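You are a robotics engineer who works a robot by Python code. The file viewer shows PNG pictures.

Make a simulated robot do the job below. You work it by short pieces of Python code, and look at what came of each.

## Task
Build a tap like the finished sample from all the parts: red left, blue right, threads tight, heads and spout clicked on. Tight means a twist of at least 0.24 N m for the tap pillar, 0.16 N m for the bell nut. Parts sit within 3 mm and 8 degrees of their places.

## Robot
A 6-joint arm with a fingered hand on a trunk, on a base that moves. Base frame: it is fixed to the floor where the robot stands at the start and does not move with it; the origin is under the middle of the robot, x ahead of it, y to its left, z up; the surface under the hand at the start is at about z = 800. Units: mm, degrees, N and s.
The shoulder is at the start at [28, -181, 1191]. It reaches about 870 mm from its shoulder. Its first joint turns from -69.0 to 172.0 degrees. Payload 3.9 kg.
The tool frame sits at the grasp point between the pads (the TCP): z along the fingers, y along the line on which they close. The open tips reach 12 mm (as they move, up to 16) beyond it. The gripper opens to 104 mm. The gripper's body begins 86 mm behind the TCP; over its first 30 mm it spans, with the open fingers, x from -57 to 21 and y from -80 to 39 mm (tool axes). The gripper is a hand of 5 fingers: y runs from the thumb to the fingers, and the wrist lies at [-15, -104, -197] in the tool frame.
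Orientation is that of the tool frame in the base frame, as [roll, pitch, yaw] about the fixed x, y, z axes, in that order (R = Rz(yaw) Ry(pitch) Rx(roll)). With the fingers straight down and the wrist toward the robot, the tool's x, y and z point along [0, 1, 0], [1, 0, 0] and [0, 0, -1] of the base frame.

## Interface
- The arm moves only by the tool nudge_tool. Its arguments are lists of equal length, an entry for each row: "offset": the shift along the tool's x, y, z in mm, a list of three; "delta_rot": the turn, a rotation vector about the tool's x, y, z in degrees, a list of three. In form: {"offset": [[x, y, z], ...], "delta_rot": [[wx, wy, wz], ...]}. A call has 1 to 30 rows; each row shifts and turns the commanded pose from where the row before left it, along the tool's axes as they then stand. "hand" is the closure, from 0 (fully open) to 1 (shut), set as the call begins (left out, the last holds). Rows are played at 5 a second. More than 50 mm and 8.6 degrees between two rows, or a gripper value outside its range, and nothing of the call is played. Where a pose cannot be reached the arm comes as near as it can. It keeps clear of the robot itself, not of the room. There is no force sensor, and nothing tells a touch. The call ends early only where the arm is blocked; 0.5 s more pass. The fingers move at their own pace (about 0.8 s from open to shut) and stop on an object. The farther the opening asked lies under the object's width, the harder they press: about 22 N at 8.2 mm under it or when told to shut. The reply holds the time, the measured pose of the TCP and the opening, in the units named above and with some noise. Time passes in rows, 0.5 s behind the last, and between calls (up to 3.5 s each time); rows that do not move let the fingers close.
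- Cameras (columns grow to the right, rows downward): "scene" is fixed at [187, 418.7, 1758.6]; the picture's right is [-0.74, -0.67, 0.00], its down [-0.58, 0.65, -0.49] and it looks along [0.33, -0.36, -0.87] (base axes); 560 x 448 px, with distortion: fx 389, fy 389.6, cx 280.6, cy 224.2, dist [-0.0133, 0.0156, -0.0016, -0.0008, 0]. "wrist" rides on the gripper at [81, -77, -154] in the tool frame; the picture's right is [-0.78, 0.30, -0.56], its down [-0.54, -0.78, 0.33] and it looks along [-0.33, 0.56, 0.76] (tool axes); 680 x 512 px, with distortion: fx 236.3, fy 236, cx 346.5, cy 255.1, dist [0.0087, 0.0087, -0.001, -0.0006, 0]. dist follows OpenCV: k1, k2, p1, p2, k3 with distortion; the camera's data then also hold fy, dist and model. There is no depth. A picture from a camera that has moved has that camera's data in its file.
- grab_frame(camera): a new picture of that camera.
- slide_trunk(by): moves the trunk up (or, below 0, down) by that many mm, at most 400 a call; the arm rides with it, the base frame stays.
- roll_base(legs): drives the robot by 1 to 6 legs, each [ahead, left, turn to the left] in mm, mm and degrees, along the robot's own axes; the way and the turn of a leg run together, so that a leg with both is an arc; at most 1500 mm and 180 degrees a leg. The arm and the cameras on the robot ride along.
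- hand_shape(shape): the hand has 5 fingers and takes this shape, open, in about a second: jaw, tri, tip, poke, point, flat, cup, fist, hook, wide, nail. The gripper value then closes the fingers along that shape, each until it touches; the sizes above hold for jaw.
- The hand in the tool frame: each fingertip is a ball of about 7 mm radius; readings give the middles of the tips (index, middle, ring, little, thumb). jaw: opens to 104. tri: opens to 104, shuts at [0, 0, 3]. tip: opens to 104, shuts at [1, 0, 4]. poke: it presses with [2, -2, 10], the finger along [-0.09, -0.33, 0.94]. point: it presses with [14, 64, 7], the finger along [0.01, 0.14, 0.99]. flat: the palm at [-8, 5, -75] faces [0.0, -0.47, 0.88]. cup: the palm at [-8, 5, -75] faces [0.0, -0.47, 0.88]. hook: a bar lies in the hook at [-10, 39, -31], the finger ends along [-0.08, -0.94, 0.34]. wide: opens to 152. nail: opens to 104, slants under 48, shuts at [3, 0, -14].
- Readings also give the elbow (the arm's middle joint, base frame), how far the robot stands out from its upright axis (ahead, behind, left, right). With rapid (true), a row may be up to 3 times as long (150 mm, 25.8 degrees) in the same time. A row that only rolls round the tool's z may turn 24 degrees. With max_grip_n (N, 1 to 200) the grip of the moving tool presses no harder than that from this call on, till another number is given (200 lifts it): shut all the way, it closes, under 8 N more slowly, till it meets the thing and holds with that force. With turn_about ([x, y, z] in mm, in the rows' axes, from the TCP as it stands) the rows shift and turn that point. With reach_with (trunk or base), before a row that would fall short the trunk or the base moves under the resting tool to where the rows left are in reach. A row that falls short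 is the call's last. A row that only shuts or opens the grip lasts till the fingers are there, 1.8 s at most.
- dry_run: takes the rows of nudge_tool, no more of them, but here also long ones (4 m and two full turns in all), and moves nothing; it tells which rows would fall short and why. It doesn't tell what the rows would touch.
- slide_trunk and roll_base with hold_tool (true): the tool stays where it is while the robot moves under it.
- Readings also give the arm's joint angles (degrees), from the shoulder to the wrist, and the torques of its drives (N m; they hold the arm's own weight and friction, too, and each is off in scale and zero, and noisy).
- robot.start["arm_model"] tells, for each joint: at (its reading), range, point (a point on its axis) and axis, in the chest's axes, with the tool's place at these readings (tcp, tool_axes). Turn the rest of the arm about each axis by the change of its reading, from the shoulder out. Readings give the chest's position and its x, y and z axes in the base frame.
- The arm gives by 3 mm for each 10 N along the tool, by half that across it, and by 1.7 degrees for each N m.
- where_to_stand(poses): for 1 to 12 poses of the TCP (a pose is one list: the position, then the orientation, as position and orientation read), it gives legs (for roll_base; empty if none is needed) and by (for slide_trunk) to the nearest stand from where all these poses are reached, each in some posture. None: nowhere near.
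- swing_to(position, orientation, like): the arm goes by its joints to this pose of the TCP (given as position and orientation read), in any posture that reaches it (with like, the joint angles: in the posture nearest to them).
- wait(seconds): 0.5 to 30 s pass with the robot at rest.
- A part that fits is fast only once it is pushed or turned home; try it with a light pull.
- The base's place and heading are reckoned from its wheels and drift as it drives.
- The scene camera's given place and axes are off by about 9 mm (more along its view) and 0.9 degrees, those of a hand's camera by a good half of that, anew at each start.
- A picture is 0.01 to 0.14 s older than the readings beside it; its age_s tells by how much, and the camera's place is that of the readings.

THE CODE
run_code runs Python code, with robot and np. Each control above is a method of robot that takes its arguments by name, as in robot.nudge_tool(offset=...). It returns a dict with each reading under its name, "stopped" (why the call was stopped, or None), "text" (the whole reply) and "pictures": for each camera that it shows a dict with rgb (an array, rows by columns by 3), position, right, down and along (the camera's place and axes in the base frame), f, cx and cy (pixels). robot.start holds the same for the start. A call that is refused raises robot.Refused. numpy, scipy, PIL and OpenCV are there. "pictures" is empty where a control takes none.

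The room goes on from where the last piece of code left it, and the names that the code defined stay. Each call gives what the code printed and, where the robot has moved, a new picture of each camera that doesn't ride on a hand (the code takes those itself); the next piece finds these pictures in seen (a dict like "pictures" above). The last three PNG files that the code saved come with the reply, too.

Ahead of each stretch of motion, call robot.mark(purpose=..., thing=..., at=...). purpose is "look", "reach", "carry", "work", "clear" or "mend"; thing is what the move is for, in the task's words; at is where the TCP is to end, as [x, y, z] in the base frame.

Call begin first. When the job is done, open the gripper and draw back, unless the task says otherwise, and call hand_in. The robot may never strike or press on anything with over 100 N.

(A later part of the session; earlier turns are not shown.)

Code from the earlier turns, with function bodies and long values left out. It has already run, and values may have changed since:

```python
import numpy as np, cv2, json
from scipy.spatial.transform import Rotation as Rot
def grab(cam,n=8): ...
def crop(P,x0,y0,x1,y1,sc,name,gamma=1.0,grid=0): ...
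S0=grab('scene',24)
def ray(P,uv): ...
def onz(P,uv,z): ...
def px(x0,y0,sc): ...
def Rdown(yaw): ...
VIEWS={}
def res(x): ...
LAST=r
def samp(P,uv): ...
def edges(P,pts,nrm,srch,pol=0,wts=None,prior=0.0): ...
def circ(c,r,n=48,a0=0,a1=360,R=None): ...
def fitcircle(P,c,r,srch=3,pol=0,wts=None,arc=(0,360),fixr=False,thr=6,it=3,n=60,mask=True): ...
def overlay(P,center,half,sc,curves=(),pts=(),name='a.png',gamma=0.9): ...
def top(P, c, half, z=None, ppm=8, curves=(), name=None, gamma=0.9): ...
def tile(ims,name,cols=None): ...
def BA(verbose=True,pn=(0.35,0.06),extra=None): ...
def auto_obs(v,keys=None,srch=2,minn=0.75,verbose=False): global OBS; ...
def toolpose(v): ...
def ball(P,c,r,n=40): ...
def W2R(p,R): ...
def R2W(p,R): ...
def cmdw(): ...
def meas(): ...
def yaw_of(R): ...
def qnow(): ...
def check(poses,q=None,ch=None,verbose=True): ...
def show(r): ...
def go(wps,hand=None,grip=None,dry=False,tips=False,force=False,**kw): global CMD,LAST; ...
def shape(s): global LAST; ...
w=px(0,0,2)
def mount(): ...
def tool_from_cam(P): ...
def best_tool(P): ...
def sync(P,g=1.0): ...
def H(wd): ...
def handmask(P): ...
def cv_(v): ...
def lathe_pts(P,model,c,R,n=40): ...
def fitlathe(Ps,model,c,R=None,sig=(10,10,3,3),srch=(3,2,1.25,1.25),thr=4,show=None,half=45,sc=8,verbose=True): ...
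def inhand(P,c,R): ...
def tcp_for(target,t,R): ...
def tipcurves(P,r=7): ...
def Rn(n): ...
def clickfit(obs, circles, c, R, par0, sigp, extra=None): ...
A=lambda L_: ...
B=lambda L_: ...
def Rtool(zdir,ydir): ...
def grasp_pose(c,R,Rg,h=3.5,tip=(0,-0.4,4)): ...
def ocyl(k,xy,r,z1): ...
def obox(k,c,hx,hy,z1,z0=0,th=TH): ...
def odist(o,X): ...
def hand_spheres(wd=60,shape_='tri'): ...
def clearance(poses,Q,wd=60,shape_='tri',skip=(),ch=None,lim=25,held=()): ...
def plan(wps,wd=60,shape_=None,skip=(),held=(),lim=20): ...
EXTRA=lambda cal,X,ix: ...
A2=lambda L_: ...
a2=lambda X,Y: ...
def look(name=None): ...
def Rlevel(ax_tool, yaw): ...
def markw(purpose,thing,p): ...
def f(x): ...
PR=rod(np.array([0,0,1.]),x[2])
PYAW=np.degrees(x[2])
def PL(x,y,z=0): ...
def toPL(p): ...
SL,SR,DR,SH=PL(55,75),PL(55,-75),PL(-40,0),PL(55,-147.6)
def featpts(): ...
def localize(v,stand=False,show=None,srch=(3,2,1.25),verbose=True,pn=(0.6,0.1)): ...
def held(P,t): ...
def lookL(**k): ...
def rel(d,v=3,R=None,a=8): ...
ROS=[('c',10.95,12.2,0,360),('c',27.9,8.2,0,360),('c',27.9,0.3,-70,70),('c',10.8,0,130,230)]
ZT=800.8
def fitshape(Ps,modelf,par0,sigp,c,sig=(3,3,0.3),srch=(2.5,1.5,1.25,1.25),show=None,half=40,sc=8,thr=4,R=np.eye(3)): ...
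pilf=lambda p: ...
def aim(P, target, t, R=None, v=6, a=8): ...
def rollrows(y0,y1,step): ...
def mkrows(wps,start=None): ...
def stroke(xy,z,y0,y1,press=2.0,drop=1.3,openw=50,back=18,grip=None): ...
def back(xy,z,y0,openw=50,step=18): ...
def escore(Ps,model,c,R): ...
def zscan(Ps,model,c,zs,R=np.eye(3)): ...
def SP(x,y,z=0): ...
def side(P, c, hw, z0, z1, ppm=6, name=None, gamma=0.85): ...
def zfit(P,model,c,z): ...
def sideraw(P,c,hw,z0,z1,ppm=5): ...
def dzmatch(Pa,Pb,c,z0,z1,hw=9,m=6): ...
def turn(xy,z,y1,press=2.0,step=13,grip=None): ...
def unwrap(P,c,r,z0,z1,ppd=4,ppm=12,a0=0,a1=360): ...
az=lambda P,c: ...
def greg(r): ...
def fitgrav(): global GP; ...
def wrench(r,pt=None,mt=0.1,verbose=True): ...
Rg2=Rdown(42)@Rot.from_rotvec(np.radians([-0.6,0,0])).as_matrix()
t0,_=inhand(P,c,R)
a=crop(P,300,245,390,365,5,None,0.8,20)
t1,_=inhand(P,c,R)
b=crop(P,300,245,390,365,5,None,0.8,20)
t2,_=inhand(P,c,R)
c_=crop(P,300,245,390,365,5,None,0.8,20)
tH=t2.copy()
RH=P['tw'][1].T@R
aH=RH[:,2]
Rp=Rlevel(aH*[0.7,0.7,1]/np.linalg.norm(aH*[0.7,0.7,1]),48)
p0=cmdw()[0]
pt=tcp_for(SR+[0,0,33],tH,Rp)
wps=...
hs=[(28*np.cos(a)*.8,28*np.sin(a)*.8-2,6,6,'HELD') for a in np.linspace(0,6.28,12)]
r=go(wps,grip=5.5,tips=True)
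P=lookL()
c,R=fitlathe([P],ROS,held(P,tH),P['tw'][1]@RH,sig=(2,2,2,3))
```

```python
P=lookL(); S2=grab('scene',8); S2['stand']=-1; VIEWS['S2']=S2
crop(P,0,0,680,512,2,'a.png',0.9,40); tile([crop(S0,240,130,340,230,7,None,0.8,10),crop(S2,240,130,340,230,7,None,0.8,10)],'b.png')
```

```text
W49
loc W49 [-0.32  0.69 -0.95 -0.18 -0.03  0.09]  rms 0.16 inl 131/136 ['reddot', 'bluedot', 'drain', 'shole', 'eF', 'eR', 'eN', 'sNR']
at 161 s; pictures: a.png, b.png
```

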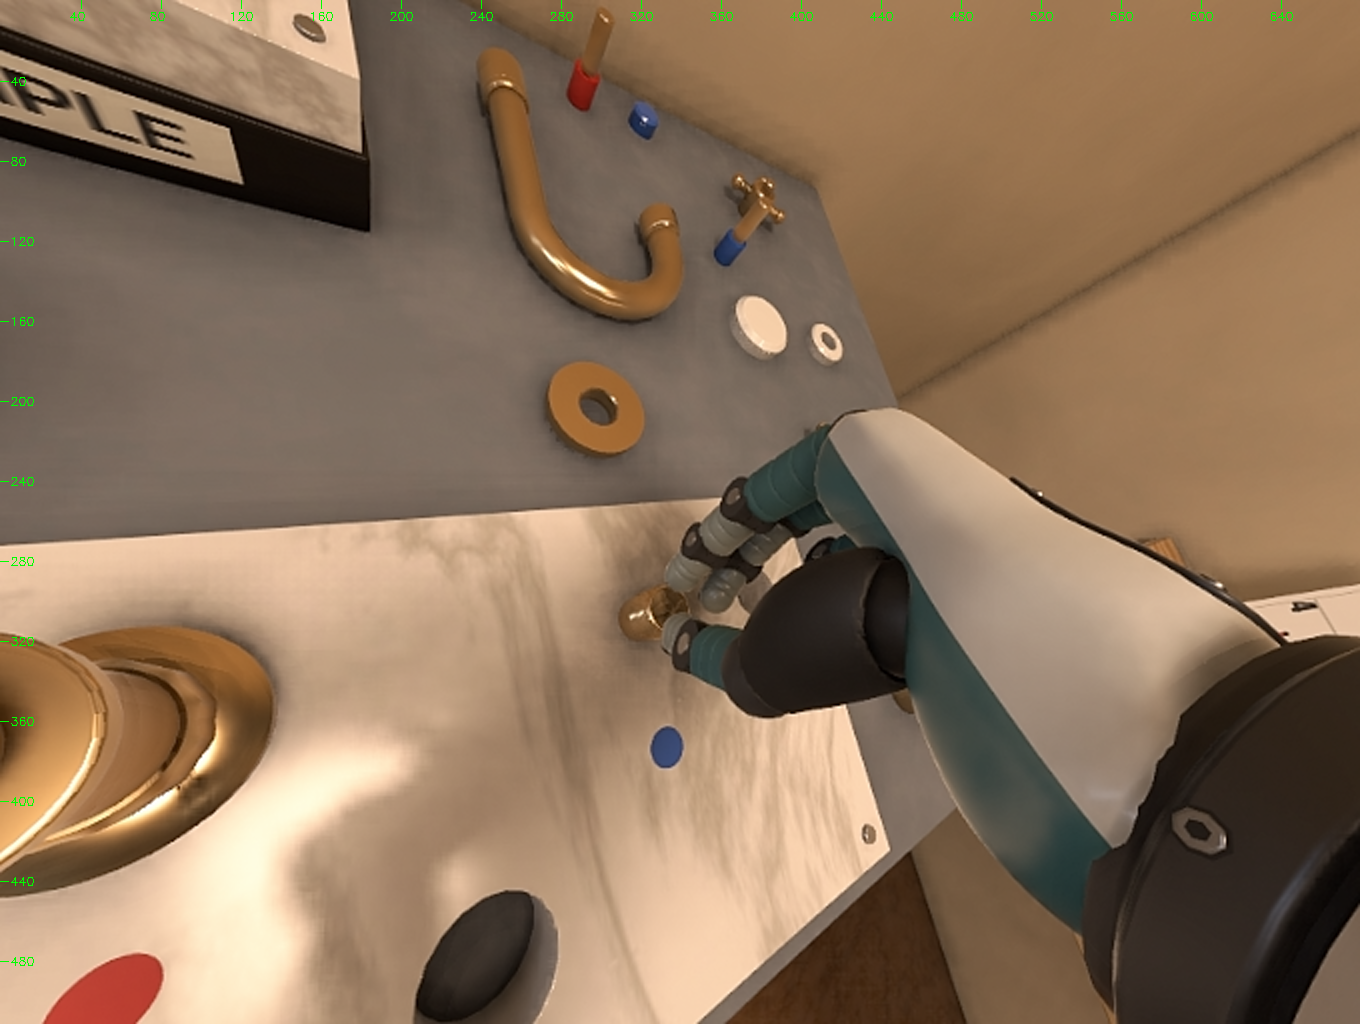

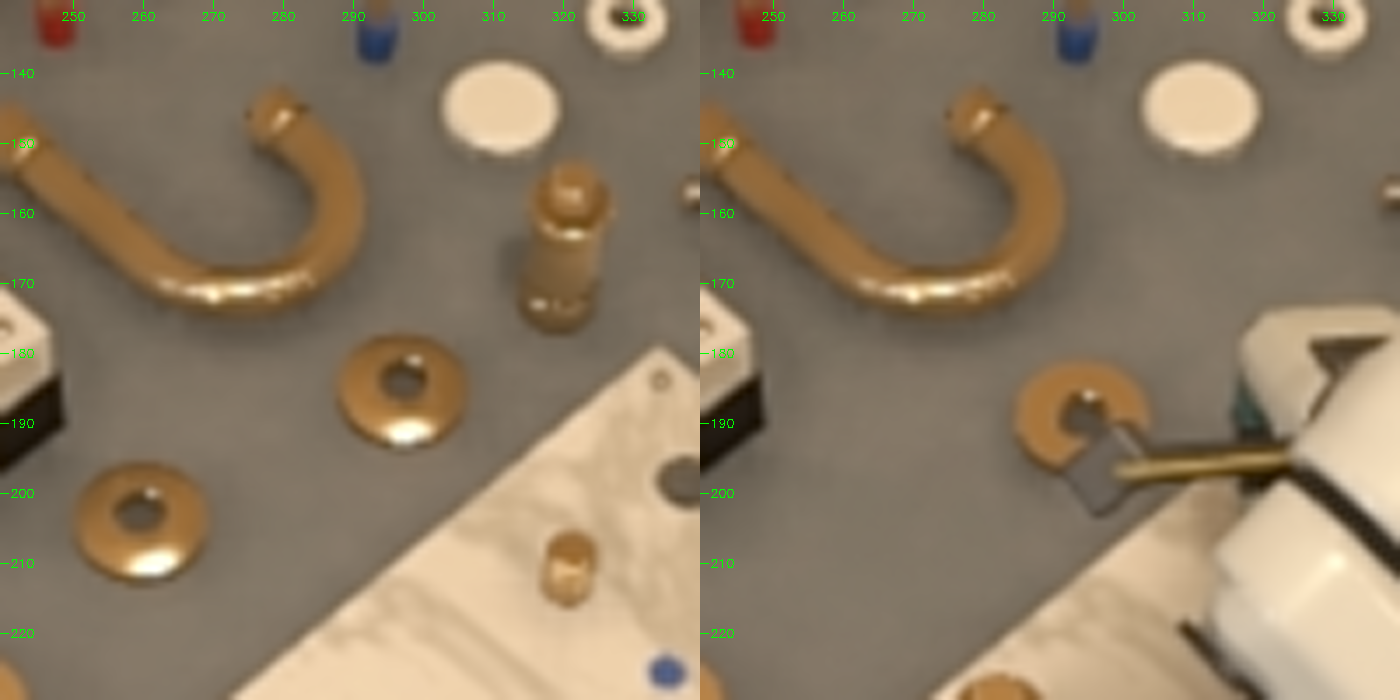

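```python
ROSU=[('c',10.9,0,0,360),('c',27.7,0,0,360),('c',27.9,-8,-70,70)]
c0=onz(P,w(597,408),813); c,R=fitlathe([P,cv_('S2')],ROSU[:2],c0,sig=(3,3,1,2),show='a.png',half=32); cU=c.copy()
ex=PR[:,0];ey=PR[:,1];ez=np.array([0,0,1.])
def Rtilt(deg,yaw=90+PYAW):
    # fingers leaning toward the tool's +x side (index side up) for deg>0
    return Rdown(yaw)@Rot.from_rotvec(np.radians([0,deg,0])).as_matrix()
print(Rtilt(28)[:,2])
TIP=np.array([1,-0.5,3.3])
pg=tcp_for(np.r_[cU[:2],ZT+7.6],TIP,Rtilt(25)); print(pg)
ocyl('ros2',cU,28,813)
XS=-15
def piv(y,h,deg,v=10,a=8): return (tcp_for(PL(XS,y,h),TIP,Rtilt(deg)),Rtilt(deg),v,a)
wpick=[((540,-95,890),Rtilt(5,70)),(pg+[0,-20,50],Rtilt(25)),(pg,Rtilt(25))]
wflip=[(pg+[0,0,40],Rtilt(22)),(tcp_for(PL(60,-225,55),TIP,Rtilt(-5)),Rtilt(-5)),piv(-222,40,-35,25),piv(-216,14,-35),piv(-190,14,-35),piv(-160,13,-25),piv(-150,9,-10)]
plan(wpick+wflip,64,'tip',skip=('ros2',))
```

```text
fit c [607.19 -97.62 813.62] tilt [ 0.04 -0.18] sd [0.4  0.42 0.72 0.6  0.64] rms 0.27 inl 99/108
[ 0.03  0.47 -0.88]
[607.54 -99.95 810.97]
model q min [-19.  33.  18.  11. -85. -30.] max [ 70.  77. 108.  57. -43.  36.] bad [(6, np.float64(12.6)), (7, np.float64(13.5)), (8, np.float64(16.2)), (32, np.float64(7.8))]
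clear table/tip 0@8, plate/tip 0@32, plate/thumb 10@8, studR/tip 13@0, table/curl 13@8, table/thumb 17@8, plate/fing 17@32, table/fing 18@8
33 rows
at 161 s; pictures: a.png
```

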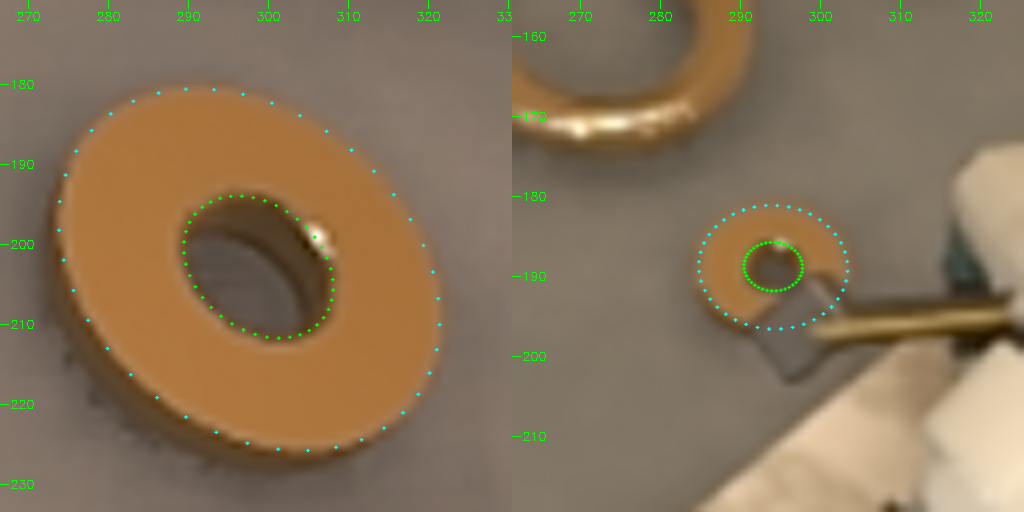

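```python
for yw in (40,55,70):
  for XS in (0,10):
    Rk=Rtilt(26,yw); pg=tcp_for(np.r_[cU[:2],ZT+7.6],TIP,Rk)
    wpick=[((540,-95,890),Rtilt(10,yw)),(pg-Rk[:,2]*20+[0,0,30],Rk),(pg,Rk)]
    wflip=[(pg+[0,0,45],Rk),(tcp_for(PL(70,-215,55),TIP,Rtilt(-5,75)),Rtilt(-5,75)),piv(-222,40,-35,25),piv(-216,14,-35),piv(-190,14,-35),piv(-160,13,-25),piv(-150,9,-15)]
    print(yw,XS); Q=plan(wpick+wflip,64,'tip',skip=('ros2',)); print(Q[-1],Q[-8])
```

```text
40 0
model q min [ -6.  28.  68.  10. -87.   5.] max [ 34.  63. 106.  41. -56.  52.] bad []
clear table/tip 0@6, plate/tip 0@29, plate/thumb 10@6, plate/curl 10@6, table/curl 12@6, studR/tip 14@0, table/thumb 16@6, plate/fing 17@29, table/fing 18@6
30 rows
[ -5.99  63.1  104.94  34.77 -56.47  21.07] [ -2.58  54.59 100.03  12.54 -60.02  11.89]
40 10
model q min [ -1.  28.  68.  10. -87.   5.] max [ 34.  59. 103.  41. -56.  52.] bad []
clear table/tip 0@6, plate/tip 0@29, plate/thumb 10@6, plate/curl 10@6, table/curl 12@6, studR/tip 14@0, table/thumb 16@6, plate/fing 17@29, table/fing 18@6
30 rows
[ -1.02  58.69 102.91  34.11 -59.78  16.21] [  1.22  51.64  98.    11.98 -60.99   8.09]
55 0
model q min [ -6.  32.  63.  10. -84.   5.] max [ 37.  63. 106.  41. -55.  40.] bad []
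clear table/tip 0@6, plate/tip 0@29, plate/thumb 7@6, table/curl 12@6, studR/tip 14@0, table/thumb 16@6, plate/fing 17@29, table/fing 18@6
30 rows
[ -5.99  63.1  104.94  34.77 -56.47  21.07] [ -2.58  54.59 100.03  12.54 -60.02  11.89]
55 10
model q min [ -1.  32.  63.  10. -84.   5.] max [ 37.  59. 103.  41. -55.  40.] bad []
clear table/tip 0@6, plate/tip 0@29, plate/thumb 7@6, table/curl 12@6, studR/tip 14@0, table/thumb 16@6, plate/fing 17@29, table/fing 18@6
30 rows
[ -1.02  58.69 102.91  34.11 -59.78  16.21] [  1.22  51.64  98.    11.98 -60.99   8.09]
70 0
model q min [ -6.  34.  51.  10. -84.   2.] max [ 44.  63. 106.  50. -56.  37.] bad []
clear table/tip 0@7, plate/tip 0@30, plate/thumb 7@7, table/curl 12@7, studR/tip 13@0, table/thumb 16@7, plate/fing 17@30, table/fing 18@7
31 rows
[ -5.99  63.1  104.94  34.77 -56.47  21.07] [ -2.58  54.59 100.03  12.54 -60.02  11.89]
70 10
model q min [ -1.  34.  51.  10. -84.   2.] max [ 44.  59. 103.  50. -59.  37.] bad []
clear table/tip 0@7, plate/tip 0@30, plate/thumb 7@7, table/curl 12@7, studR/tip 13@0, table/thumb 16@7, plate/fing 17@30, table/fing 18@7
31 rows
[ -1.02  58.69 102.91  34.11 -59.78  16.21] [  1.22  51.64  98.    11.98 -60.99   8.09]
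at 161 s; pictures: none, as the robot has not moved
```

```python
XS=8; Rk=Rtilt(26,45); pg=tcp_for(np.r_[cU[:2],ZT+7.6],TIP,Rk)
markw('mend','base ring that fell upside down',pg)
go([(cmdw()[0]+[8,-2,14],48,14),((540,-95,895),Rtilt(10,45))],hand=0.1,grip=200)
shape('tip')
r=go([(pg-Rk[:,2]*20+[0,0,40],Rk,30),(pg-Rk[:,2]*10+[0,0,22],Rk,12)],hand=H(67),tips=True)
P=lookL(); c,R=fitlathe([P],ROSU,cU,sig=(3,3,0.7,1),show='a.png',half=60); inhand(P,c,R)
```

```text
t 162.2 pos [537.4  -94.84 896.2 ] yaw 44.8 dev [-2.6   0.16  1.2 ] rdev [-0.14  0.14 -0.15] w 95.9 stop None
   q [29.1, 33.8, 0.0, 92.6, 14.0, -84.6, 46.1] tau [12.89, 9.29, 0.3, 5.7, -1.17, 0.76, 0.0]
tip 101.5 [[1.3, 55.9, 3.9], [-8.9, -4.4, -44.7], [-25.9, -7.1, -55.1], [-35.7, -8.8, -61.6], [0.0, -59.5, 2.4]] None
t 164.7 pos [ 601.98 -103.81  841.2 ] yaw 45.0 dev [-0.81 -1.08 -0.72] rdev [-0.01  0.13  0.09] w 65.5 stop None
   q [32.9, 32.1, 0.0, 73.4, 23.8, -60.7, 45.5] tau [15.02, 9.72, 0.26, 6.07, -1.03, 0.9, -0.06]
   tips [[0.5, 40.5, 3.5], [-8.6, -3.9, -46.8], [-25.9, -7.1, -55.1], [-35.9, -8.3, -61.4], [-0.1, -41.2, 3.6]]
W50
loc W50 [ 0.47  0.99 -0.55 -0.1   0.04 -0.02]  rms 0.09 inl 32/32 ['shole', 'eF']
fit c [607.37 -97.65 814.05] tilt [-0.17 -0.4 ] sd [0.15 0.14 0.47 0.7  0.73] rms 0.21 inl 46/50
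in hand [-3.72  0.02 28.4 ] axis [ 0.43 -0.01 -0.9 ] tilt 25.7
at 165 s; pictures: scene, a.png
```

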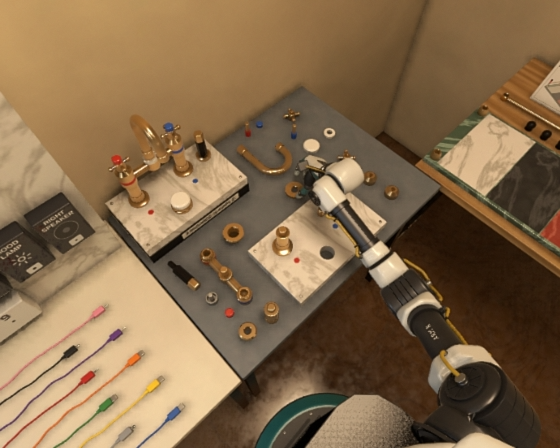

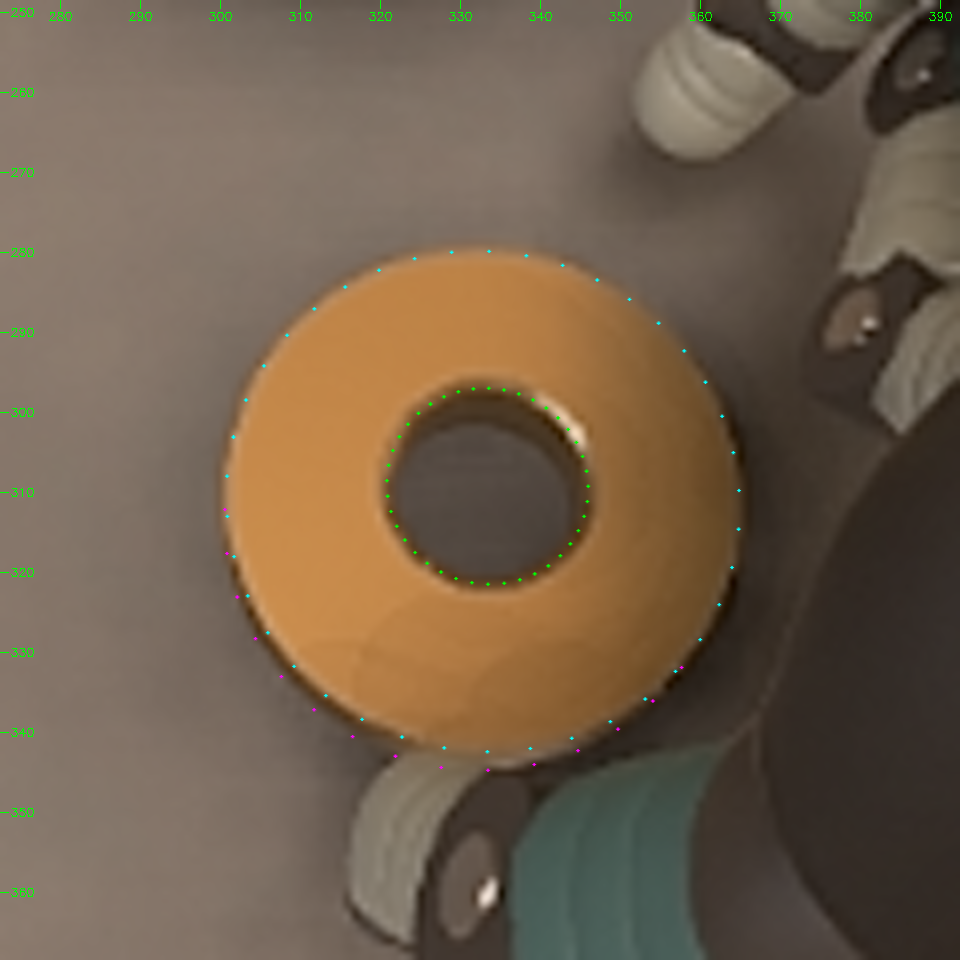

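```python
cU=c.copy(); TIP=np.array([0.3,-0.3,3.3])
w_=aim(P,np.r_[cU[:2],808.6],TIP,v=5); print(w_[0])
r=go([(w_[0]+[-2,-2,12],w_[1],12),w_],tips=True); wrench(r)
P=lookL(); c,R=fitlathe([P],ROSU,cU,sig=(3,3,0.7,1),show='a.png',half=60); t,ax=inhand(P,c,R); print('rim centre in hand',t-ax*4.6,'tip point - ring',held(P,TIP)-c)
```

```text
[608.15 -97.74 812.12]
t 166.2 pos [606.19 -99.73 812.2 ] yaw 44.9 dev [-1.96 -1.99  0.08] rdev [-0.01  0.27  0.04] w 65.5 stop None
   q [33.0, 29.8, 0.0, 68.7, 22.3, -56.3, 44.2] tau [15.2, 9.01, 0.27, 6.18, -0.99, 0.91, -0.1]
   tips [[0.5, 40.5, 3.5], [-8.6, -3.9, -46.8], [-25.9, -7.1, -55.1], [-35.9, -8.3, -61.4], [-0.1, -41.2, 3.6]]
   F [ 0.7 -0.5 -0.5] M [-0.02  0.02  0.07] sd Mz 0.09 dtau [ 0.24 -0.18 -0.17 -0.09  0.03 -0.07]
W51
loc W51 [ 0.19  0.36 -0.24 -0.03  0.01 -0.  ]  rms 0.09 inl 14/15 ['eF']
fit c [607.6  -98.39 813.77] tilt [-0.02 -0.22] sd [0.15 0.13 0.46 0.61 0.67] rms 0.14 inl 35/40
in hand [ 3.28  0.39 -0.43] axis [ 0.43 -0.01 -0.9 ] tilt 25.6
rim centre in hand [1.29 0.41 3.72] tip point - ring [-1.25 -0.26 -4.65]
at 166 s; pictures: scene, a.png
```

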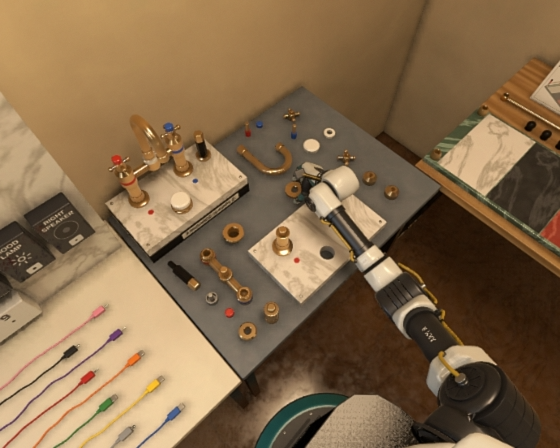

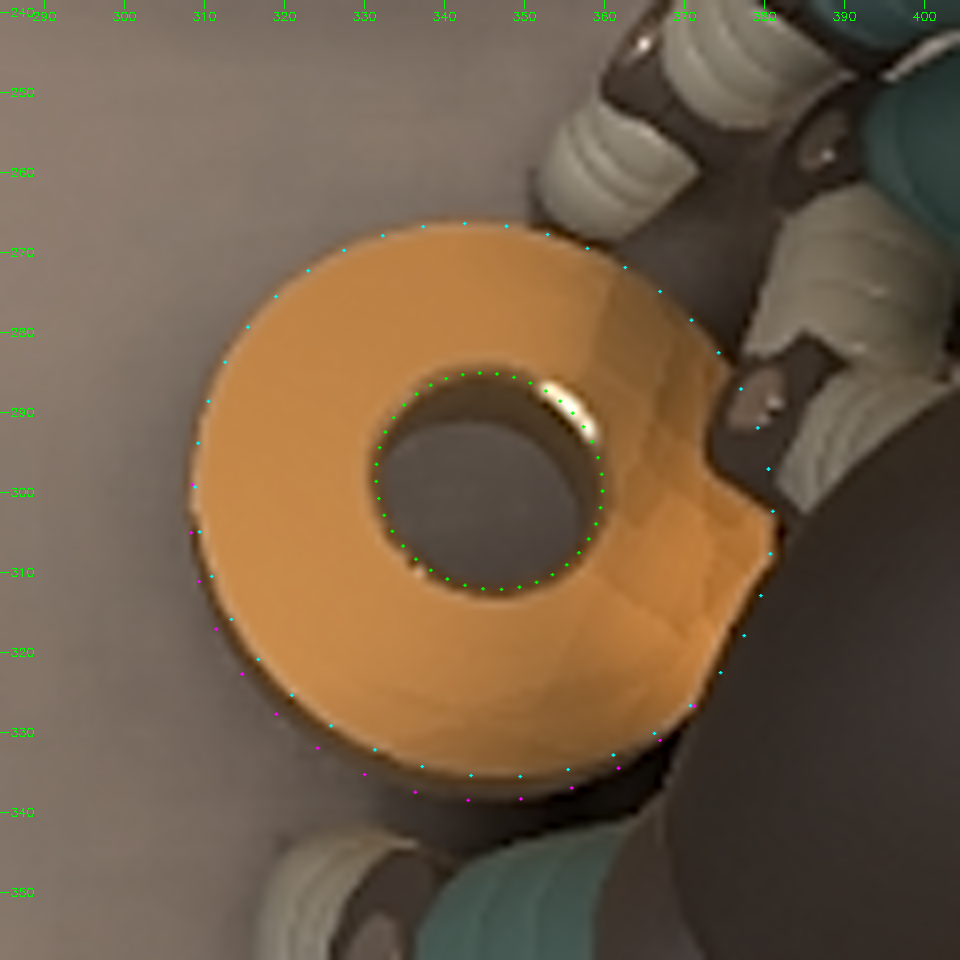

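```python
def ray_tool(P,uv,x):
    p,R=P['tw']; o=R.T@(P['position']-p); d=R.T@ray(P,np.array(uv,float)); return o+d*(x-o[0])/d[0]
for nm,uv,x in (('mid DIP',(379.3,288),-1.6),('mid PIP',(387.5,257.5),-1.6),('index DIP',(365,244),7.5),('thumb IP',(332,357),8)): print(nm,ray_tool(P,uv,x))
crop(P,320,200,470,340,7,'a.png',0.7,10);
```

```text
mid DIP [ -1.6    3.75 -32.53]
mid PIP [ -1.6   29.83 -32.9 ]
index DIP [ 7.5  47.72 -9.8 ]
thumb IP [  8.   -45.49 -17.25]
at 166 s; pictures: a.png
```

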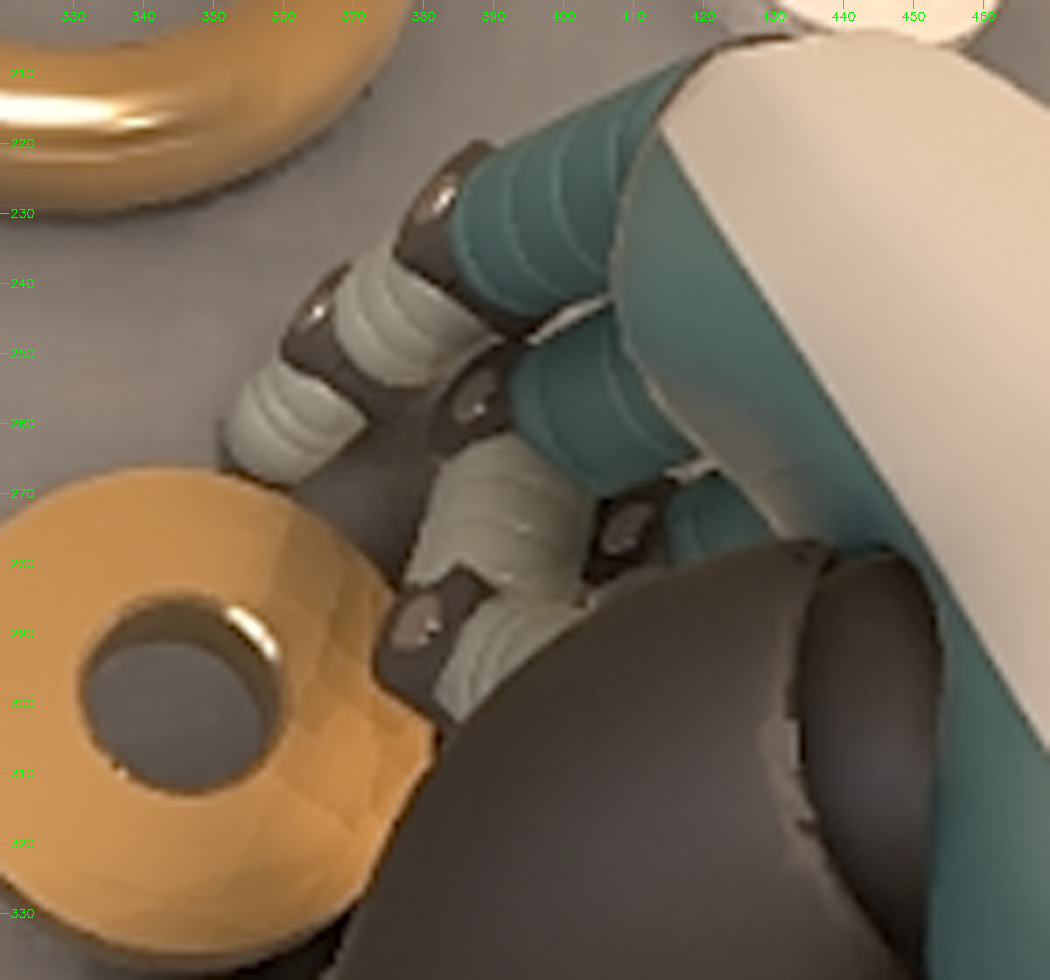

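```python
r=go([rel([1.3,0.6,-0.5],3),(None,1)],hand=1,grip=15,tips=True); wrench(r)
P=look(); c,R=fitlathe([P],ROSU,held(P,t),sig=(3,3,1.5,2)); t,ax=inhand(P,c,R); RH=P['tw'][1].T@R; a=crop(P,300,245,410,365,5,None,0.8,20)
r=go([rel([0,0,4],4),rel([0,0,14],10)],tips=True); wrench(r)
P=look(); c,R=fitlathe([P],ROSU,held(P,t),P['tw'][1]@RH,sig=(3,3,1.5,3)); t,ax=inhand(P,c,R); RH=P['tw'][1].T@R; print('rim centre in hand',t-ax*4.3); tile([a,crop(P,300,245,410,365,5,None,0.8,20)],'a.png')
```

```text
t 167.1 pos [608.29 -98.83 811.9 ] yaw 44.9 dev [-1.16 -1.7   0.28] rdev [-0.07  0.07 -0.05] w 53.4 stop None
   q [33.5, 29.7, 0.0, 68.1, 22.2, -56.1, 43.9] tau [13.73, 8.55, 0.23, 5.29, -0.85, 0.56, -0.12]
   tips [[0.4, 32.0, 4.2], [-8.6, -3.9, -46.8], [-25.9, -7.1, -55.1], [-35.9, -8.3, -61.4], [2.0, -36.3, 3.5]]
   F [ 0.4 -0.3 -2.7] M [-0.    0.01  0.04] sd Mz 0.09 dtau [-1.32 -0.6  -1.07  0.05 -0.32 -0.09]
W52
fit c [607.23 -97.85 813.88] tilt [-1.07 -0.47] sd [0.37 0.21 0.89 1.02 1.25] rms 0.25 inl 24/27
in hand [ 1.85 -1.63  0.32] axis [ 0.44 -0.02 -0.9 ] tilt 26.3
t 168.1 pos [ 607.09 -100.43  824.3 ] yaw 44.9 dev [-2.36 -3.29 -1.32] rdev [-0.14  0.14 -0.05] w 47.1 stop None
   q [33.5, 30.2, 0.0, 70.2, 22.2, -58.2, 44.7] tau [15.79, 10.06, 0.24, 6.33, -0.86, 0.97, -0.08]
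   tips [[-0.2, 28.9, 4.3], [-9.1, -3.3, -54.2], [-25.7, -7.2, -62.5], [-36.4, -6.8, -66.1], [0.4, -34.1, 3.2]]
   F [ 0.3 -0.7  0.4] M [0.09 0.01 0.16] sd Mz 0.09 dtau [ 0.77  0.88  0.01  0.05  0.1  -0.05]
W53
fit c [607.37 -97.19 825.39] tilt [-1.59 -2.94] sd [0.26 0.25 0.82 1.14 1.2 ] rms 0.13 inl 37/39
in hand [ 1.69 -2.68 -0.11] axis [ 0.43 -0.07 -0.9 ] tilt 25.6
rim centre in hand [-0.14 -2.36  3.77]
at 168 s; pictures: scene, a.png
```

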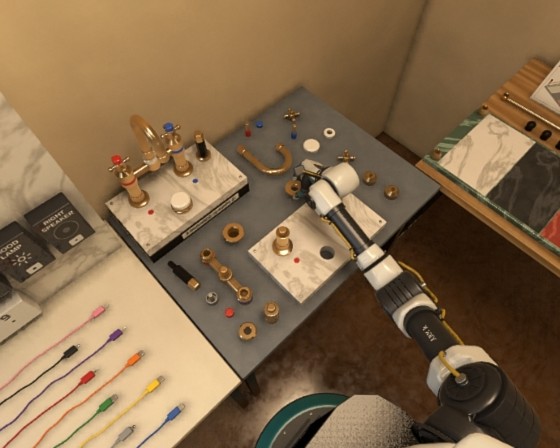

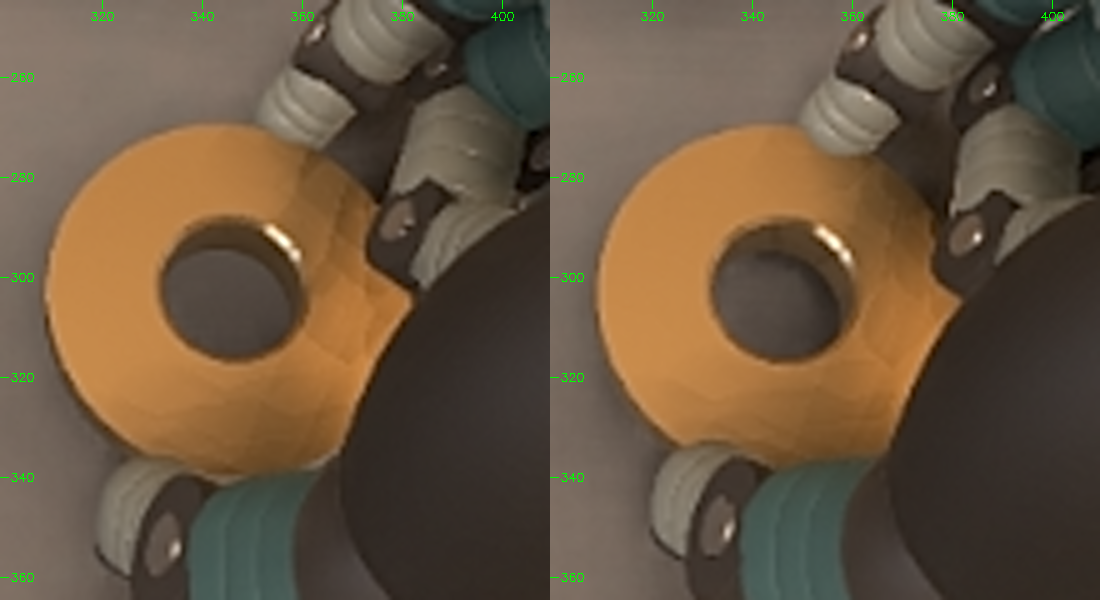

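```python
p0=cmdw()[0]
r=go([(p0+[0,-6,2],Rk,7),(p0+[-2,-22,6],Rk,17),(p0+[-4,-60,14],Rk,20)],tips=True); wrench(r)
P=look(); c,R=fitlathe([P],ROSU,held(P,t),P['tw'][1]@RH,sig=(3,3,1.5,3)); t,ax=inhand(P,c,R); RH=P['tw'][1].T@R; print('rim centre in hand',t-ax*4.3); crop(P,300,245,410,365,7,'a.png',0.8,20);
```

```text
t 169.4 pos [ 604.53 -157.72  839.6 ] yaw 44.9 dev [-0.92 -0.59 -0.02] rdev [-0.01  0.13 -0.01] w 47.1 stop None
   q [38.5, 35.5, 0.0, 61.6, 29.9, -56.3, 37.4] tau [15.12, 10.85, 0.32, 6.72, -0.93, 0.92, 0.01]
   tips [[-0.2, 28.9, 4.3], [-8.6, -2.9, -59.0], [-24.7, -4.5, -64.6], [-37.2, -6.0, -70.7], [0.4, -34.1, 3.2]]
   F [-1.2  0.3  1.5] M [-0.03 -0.02 -0.07] sd Mz 0.09 dtau [-0.09  0.53  0.53 -0.1   0.04  0.04]
W54
fit c [ 602.77 -154.52  839.68] tilt [-1.17  0.16] sd [0.24 0.26 0.8  1.19 1.18] rms 0.24 inl 41/41
in hand [ 1.86 -2.88 -0.4 ] axis [ 0.44 -0.09 -0.89] tilt 26.7
rim centre in hand [-0.04 -2.51  3.44]
at 169 s; pictures: scene, a.png
```

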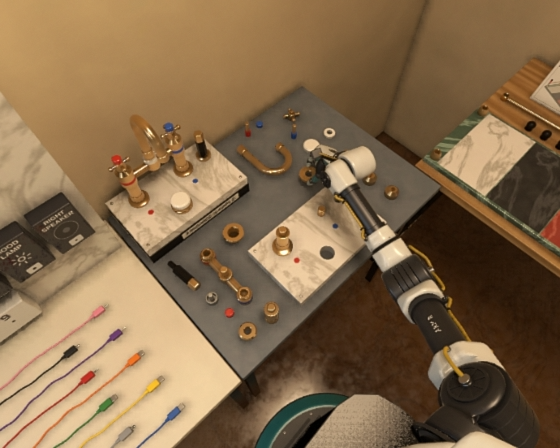

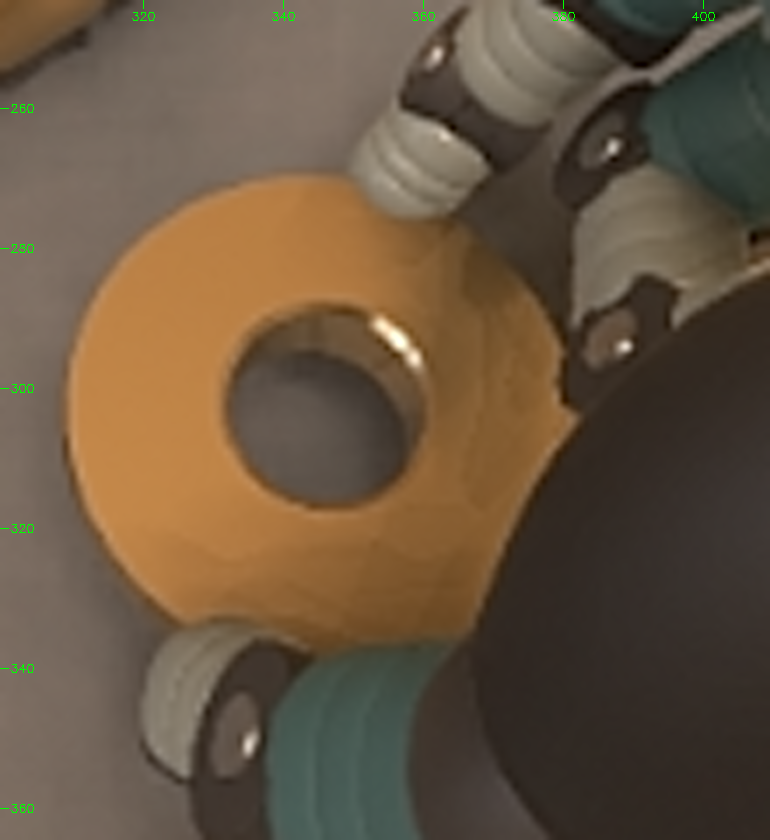

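```python
TIP=np.array([0,-2.5,3.4]); tU=t.copy(); RHU=RH.copy()
def ringspheres(RH_,t_): return [tuple(t_+RH_@np.array([24*np.cos(a),24*np.sin(a),-4]))+(4.5,'HELD') for a in np.linspace(0,6.28,16)]
wps=[(tcp_for((590,-190,862),TIP,Rtilt(16,52)),Rtilt(16,52),22),(tcp_for(PL(80,-218,48),TIP,Rtilt(-8,70)),Rtilt(-8,70),25,7),piv(-218,36,-35,22,7),piv(-214,14,-35,10)]
plan(wps,56,'tip',skip=('ros2',),held=ringspheres(RHU,tU))
markw('mend','base ring: turn it over at the plate edge',wps[-1][0])
r=go(wps,tips=True); wrench(r)
P=lookL(); c,R=fitlathe([P],ROSU,held(P,tU),P['tw'][1]@RHU,sig=(2,2,1.5,3),show='a.png',half=70); t,ax=inhand(P,c,R); print('rim centre in hand',t-ax*4.3,toPL(c),'normal',PR.T@R[:,2],'pivot',toPL(held(P,TIP)))
```

```text
model q min [  0.  36.  54.  13. -71.   7.] max [ 47.  57. 100.  30. -58.  32.] bad []
clear plate/HELD 8@15
16 rows
t 173.0 pos [ 434.49 -211.47  848.5 ] yaw 86.2 dev [-2.34 -0.96  0.93] rdev [-0.19  0.18 -0.08] w 46.8 stop None
   q [0.3, 53.1, 0.0, 98.6, 12.5, -61.0, 9.0] tau [8.82, 14.41, 0.3, 4.08, -1.49, 0.47, -0.06]
   tips [[-0.2, 28.9, 4.3], [-8.7, -2.4, -59.5], [-24.7, -4.5, -64.6], [-37.2, -6.0, -70.7], [0.4, -34.1, 3.2]]
   F [-0.9 -0.4  1.4] M [ 0.01 -0.    0.08] sd Mz 0.09 dtau [ 0.21  0.79  0.08 -0.25 -0.07 -0.1 ]
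W55
loc W55 [-0.06  1.87 -1.18 -0.11  0.09 -0.12]  rms 0.22 inl 104/111 ['bluedot', 'shole', 'eF', 'eR', 'eN', 'sFR']
fit c [ 430.19 -209.44  847.53] tilt [ 0.7  -0.04] sd [0.34 0.85 0.41 1.22 2.24] rms 0.17 inl 33/34
in hand [ 1.68 -2.8   0.05] axis [ 0.43 -0.09 -0.9 ] tilt 26.0
rim centre in hand [-0.16 -2.42  3.92] [   3.8  -211.43   16.75] normal [-0.08  0.87  0.49] pivot [   4.08 -214.74   14.98]
at 173 s; pictures: scene, a.png
```

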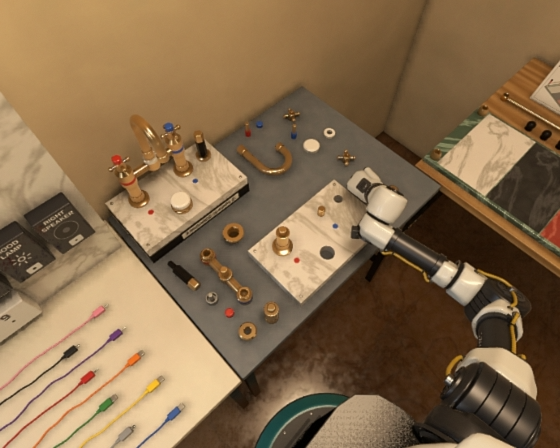

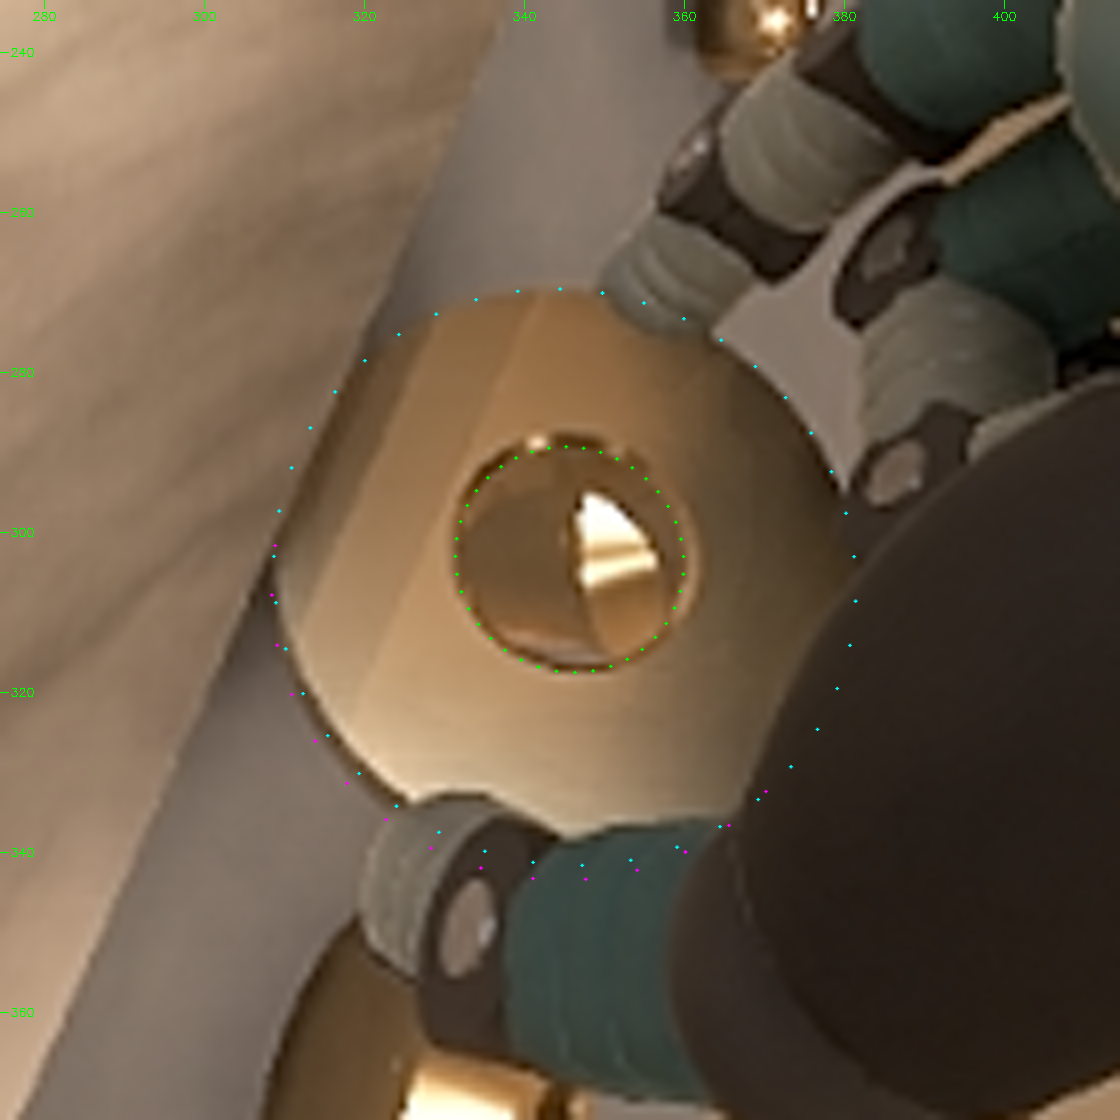

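```python
r=go([piv(-205,14,-35,5),piv(-194,14,-35,3)],tips=True); wrench(r)
P=lookL(); print('pivot',toPL(held(P,TIP))); crop(P,290,235,420,375,7,'a.png',0.8,20);
```

```text
t 174.6 pos [ 433.75 -189.77  848.5 ] yaw 86.3 dev [-4.4   0.78  0.93] rdev [-0.38  0.27 -0.04] w 46.8 stop None
   q [0.4, 50.7, 0.0, 101.5, 9.9, -64.1, 9.1] tau [7.77, 12.44, 0.32, 4.96, -1.01, 0.6, 0.12]
   tips [[-0.2, 28.9, 4.3], [-9.6, -3.1, -59.1], [-24.7, -4.5, -64.6], [-37.2, -6.0, -70.7], [-0.8, -34.0, 2.5]]
   F [-0.9  2.4  0.3] M [-0.01 -0.03 -0.01] sd Mz 0.09 dtau [-0.82 -0.51  0.71  0.25  0.06  0.08]
W56
loc W56 [ 0.28 -0.23 -1.47 -0.08  0.02  0.  ]  rms 0.17 inl 111/118 ['bluedot', 'shole', 'eF', 'eR', 'eN', 'sFR']
pivot [   1.99 -194.87   15.06]
at 175 s; pictures: scene, a.png
```

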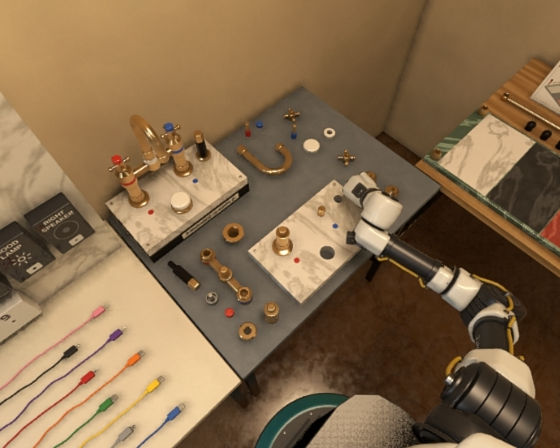

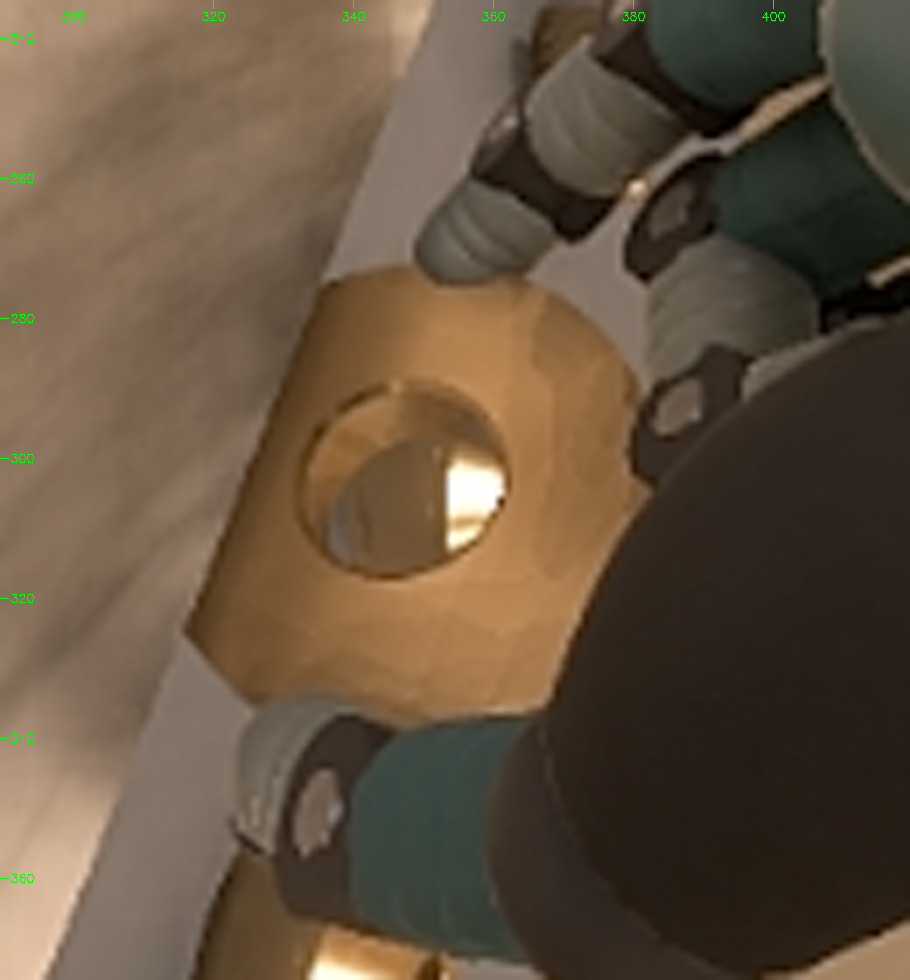

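```python
r=go([piv(-180,14,-35,3)],tips=True); wrench(r)
P=lookL(); print('pivot',toPL(held(P,TIP))); crop(P,290,235,420,375,7,'a.png',0.8,20);
```

```text
t 175.9 pos [ 434.08 -178.37  848.1 ] yaw 86.2 dev [-5.   -1.79  0.53] rdev [-0.38  0.35 -0.2 ] w 46.2 stop None
   q [1.2, 48.3, 0.0, 103.0, 8.1, -66.4, 8.2] tau [8.84, 11.69, 0.32, 5.62, -0.88, 0.77, 0.09]
   tips [[-0.2, 28.9, 4.3], [-9.6, -3.1, -59.1], [-25.2, -4.8, -65.7], [-37.2, -6.0, -70.7], [-0.8, -34.0, 2.5]]
   F [-0.5  3.3  0.7] M [0.01 0.01 0.07] sd Mz 0.09 dtau [ 0.17 -0.73  1.14  0.39  0.22  0.05]
W57
loc W57 [-0.07  0.8  -1.36 -0.12  0.04 -0.02]  rms 0.18 inl 109/118 ['bluedot', 'shole', 'eF', 'eR', 'eN', 'sNR']
pivot [   1.5  -181.66   14.85]
at 176 s; pictures: scene, a.png
```

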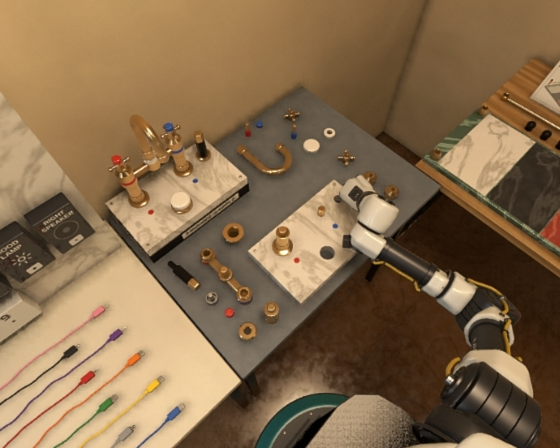

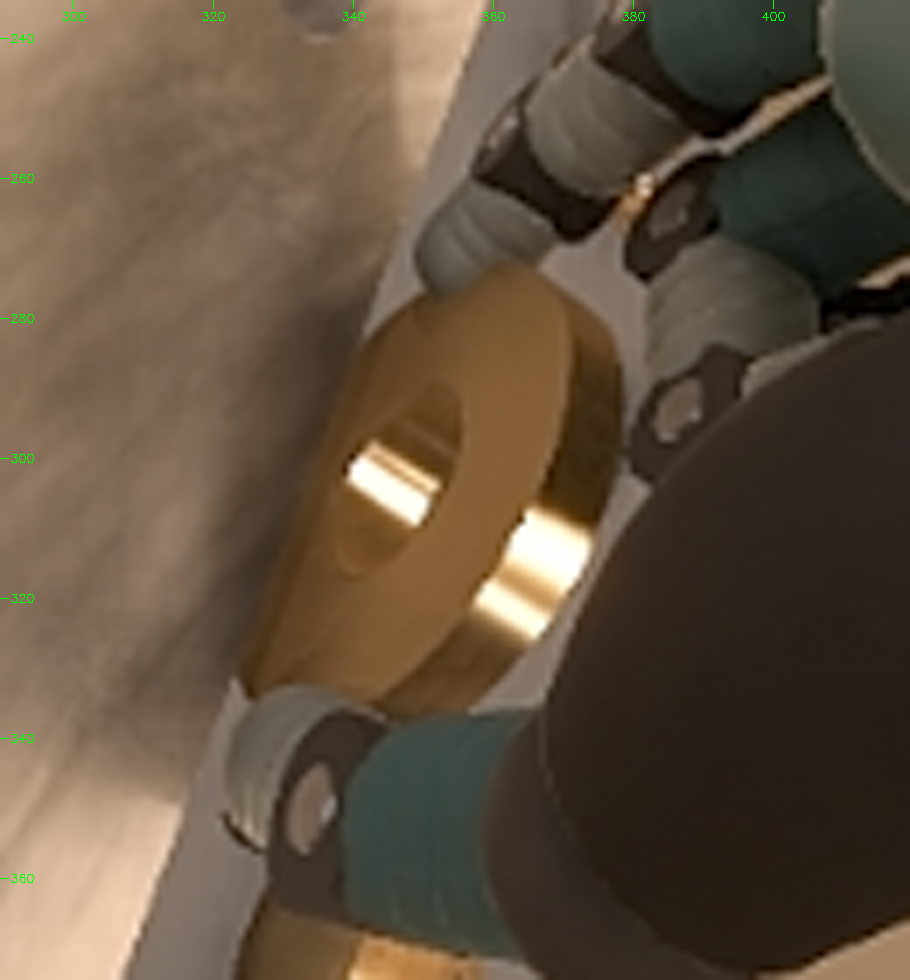

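```python
a=px(290,235,7); A=lambda L_:[a(*p) for p in L_]
n0=PR@np.array([-0.03,0.78,-0.62]); c0=held(P,TIP)+n0*3
obs=[(P,0,A([(570,330),(570,400),(550,470),(520,530),(477,600),(420,668),(548,290),(375,335)])),(P,1,A([(622,370),(615,450),(590,550),(540,635),(470,703),(600,315)])),(P,2,A([(445,385),(463,415),(440,490),(390,555),(350,573),(335,530),(375,440)]))]
c,R,par=clickfit(obs,lambda p:[(27.7,0),(27.9,-p[0]),(11.3,0)],c0,Rn(n0),np.array([8.]),np.array([.2]))
t,ax=inhand(P,c,R)
for k in (0,4): tp=np.array(LAST['fingertips'][k]); print('tip height above flat face',-(tp-t)@ax,'radial',np.linalg.norm(tp-t-ax*((tp-t)@ax)))
print(PR.T@R[:,2])
overlay(P,c,55,8,[circ(c,27.7,R=R),circ(c-8*R[:,2],27.9,R=R),circ(c,11.3,R=R)]+tipcurves(P)[::4]);
```

```text
[ 432.64 -182.4   844.68] [ 0.03  0.84 -0.55] [7.88] rms 0.46218781645581175 [0.82 1.7  0.77 0.64 1.07 0.2 ]
in hand [-1.58  0.48  5.68] axis [ 1.   -0.02 -0.04] tilt 87.6
tip height above flat face -0.8038372990677369 radial 28.47664606333435
tip height above flat face -1.6734382645972323 radial 34.59277023977216
[-0.02  0.84 -0.55]
at 176 s; pictures: a.png
```

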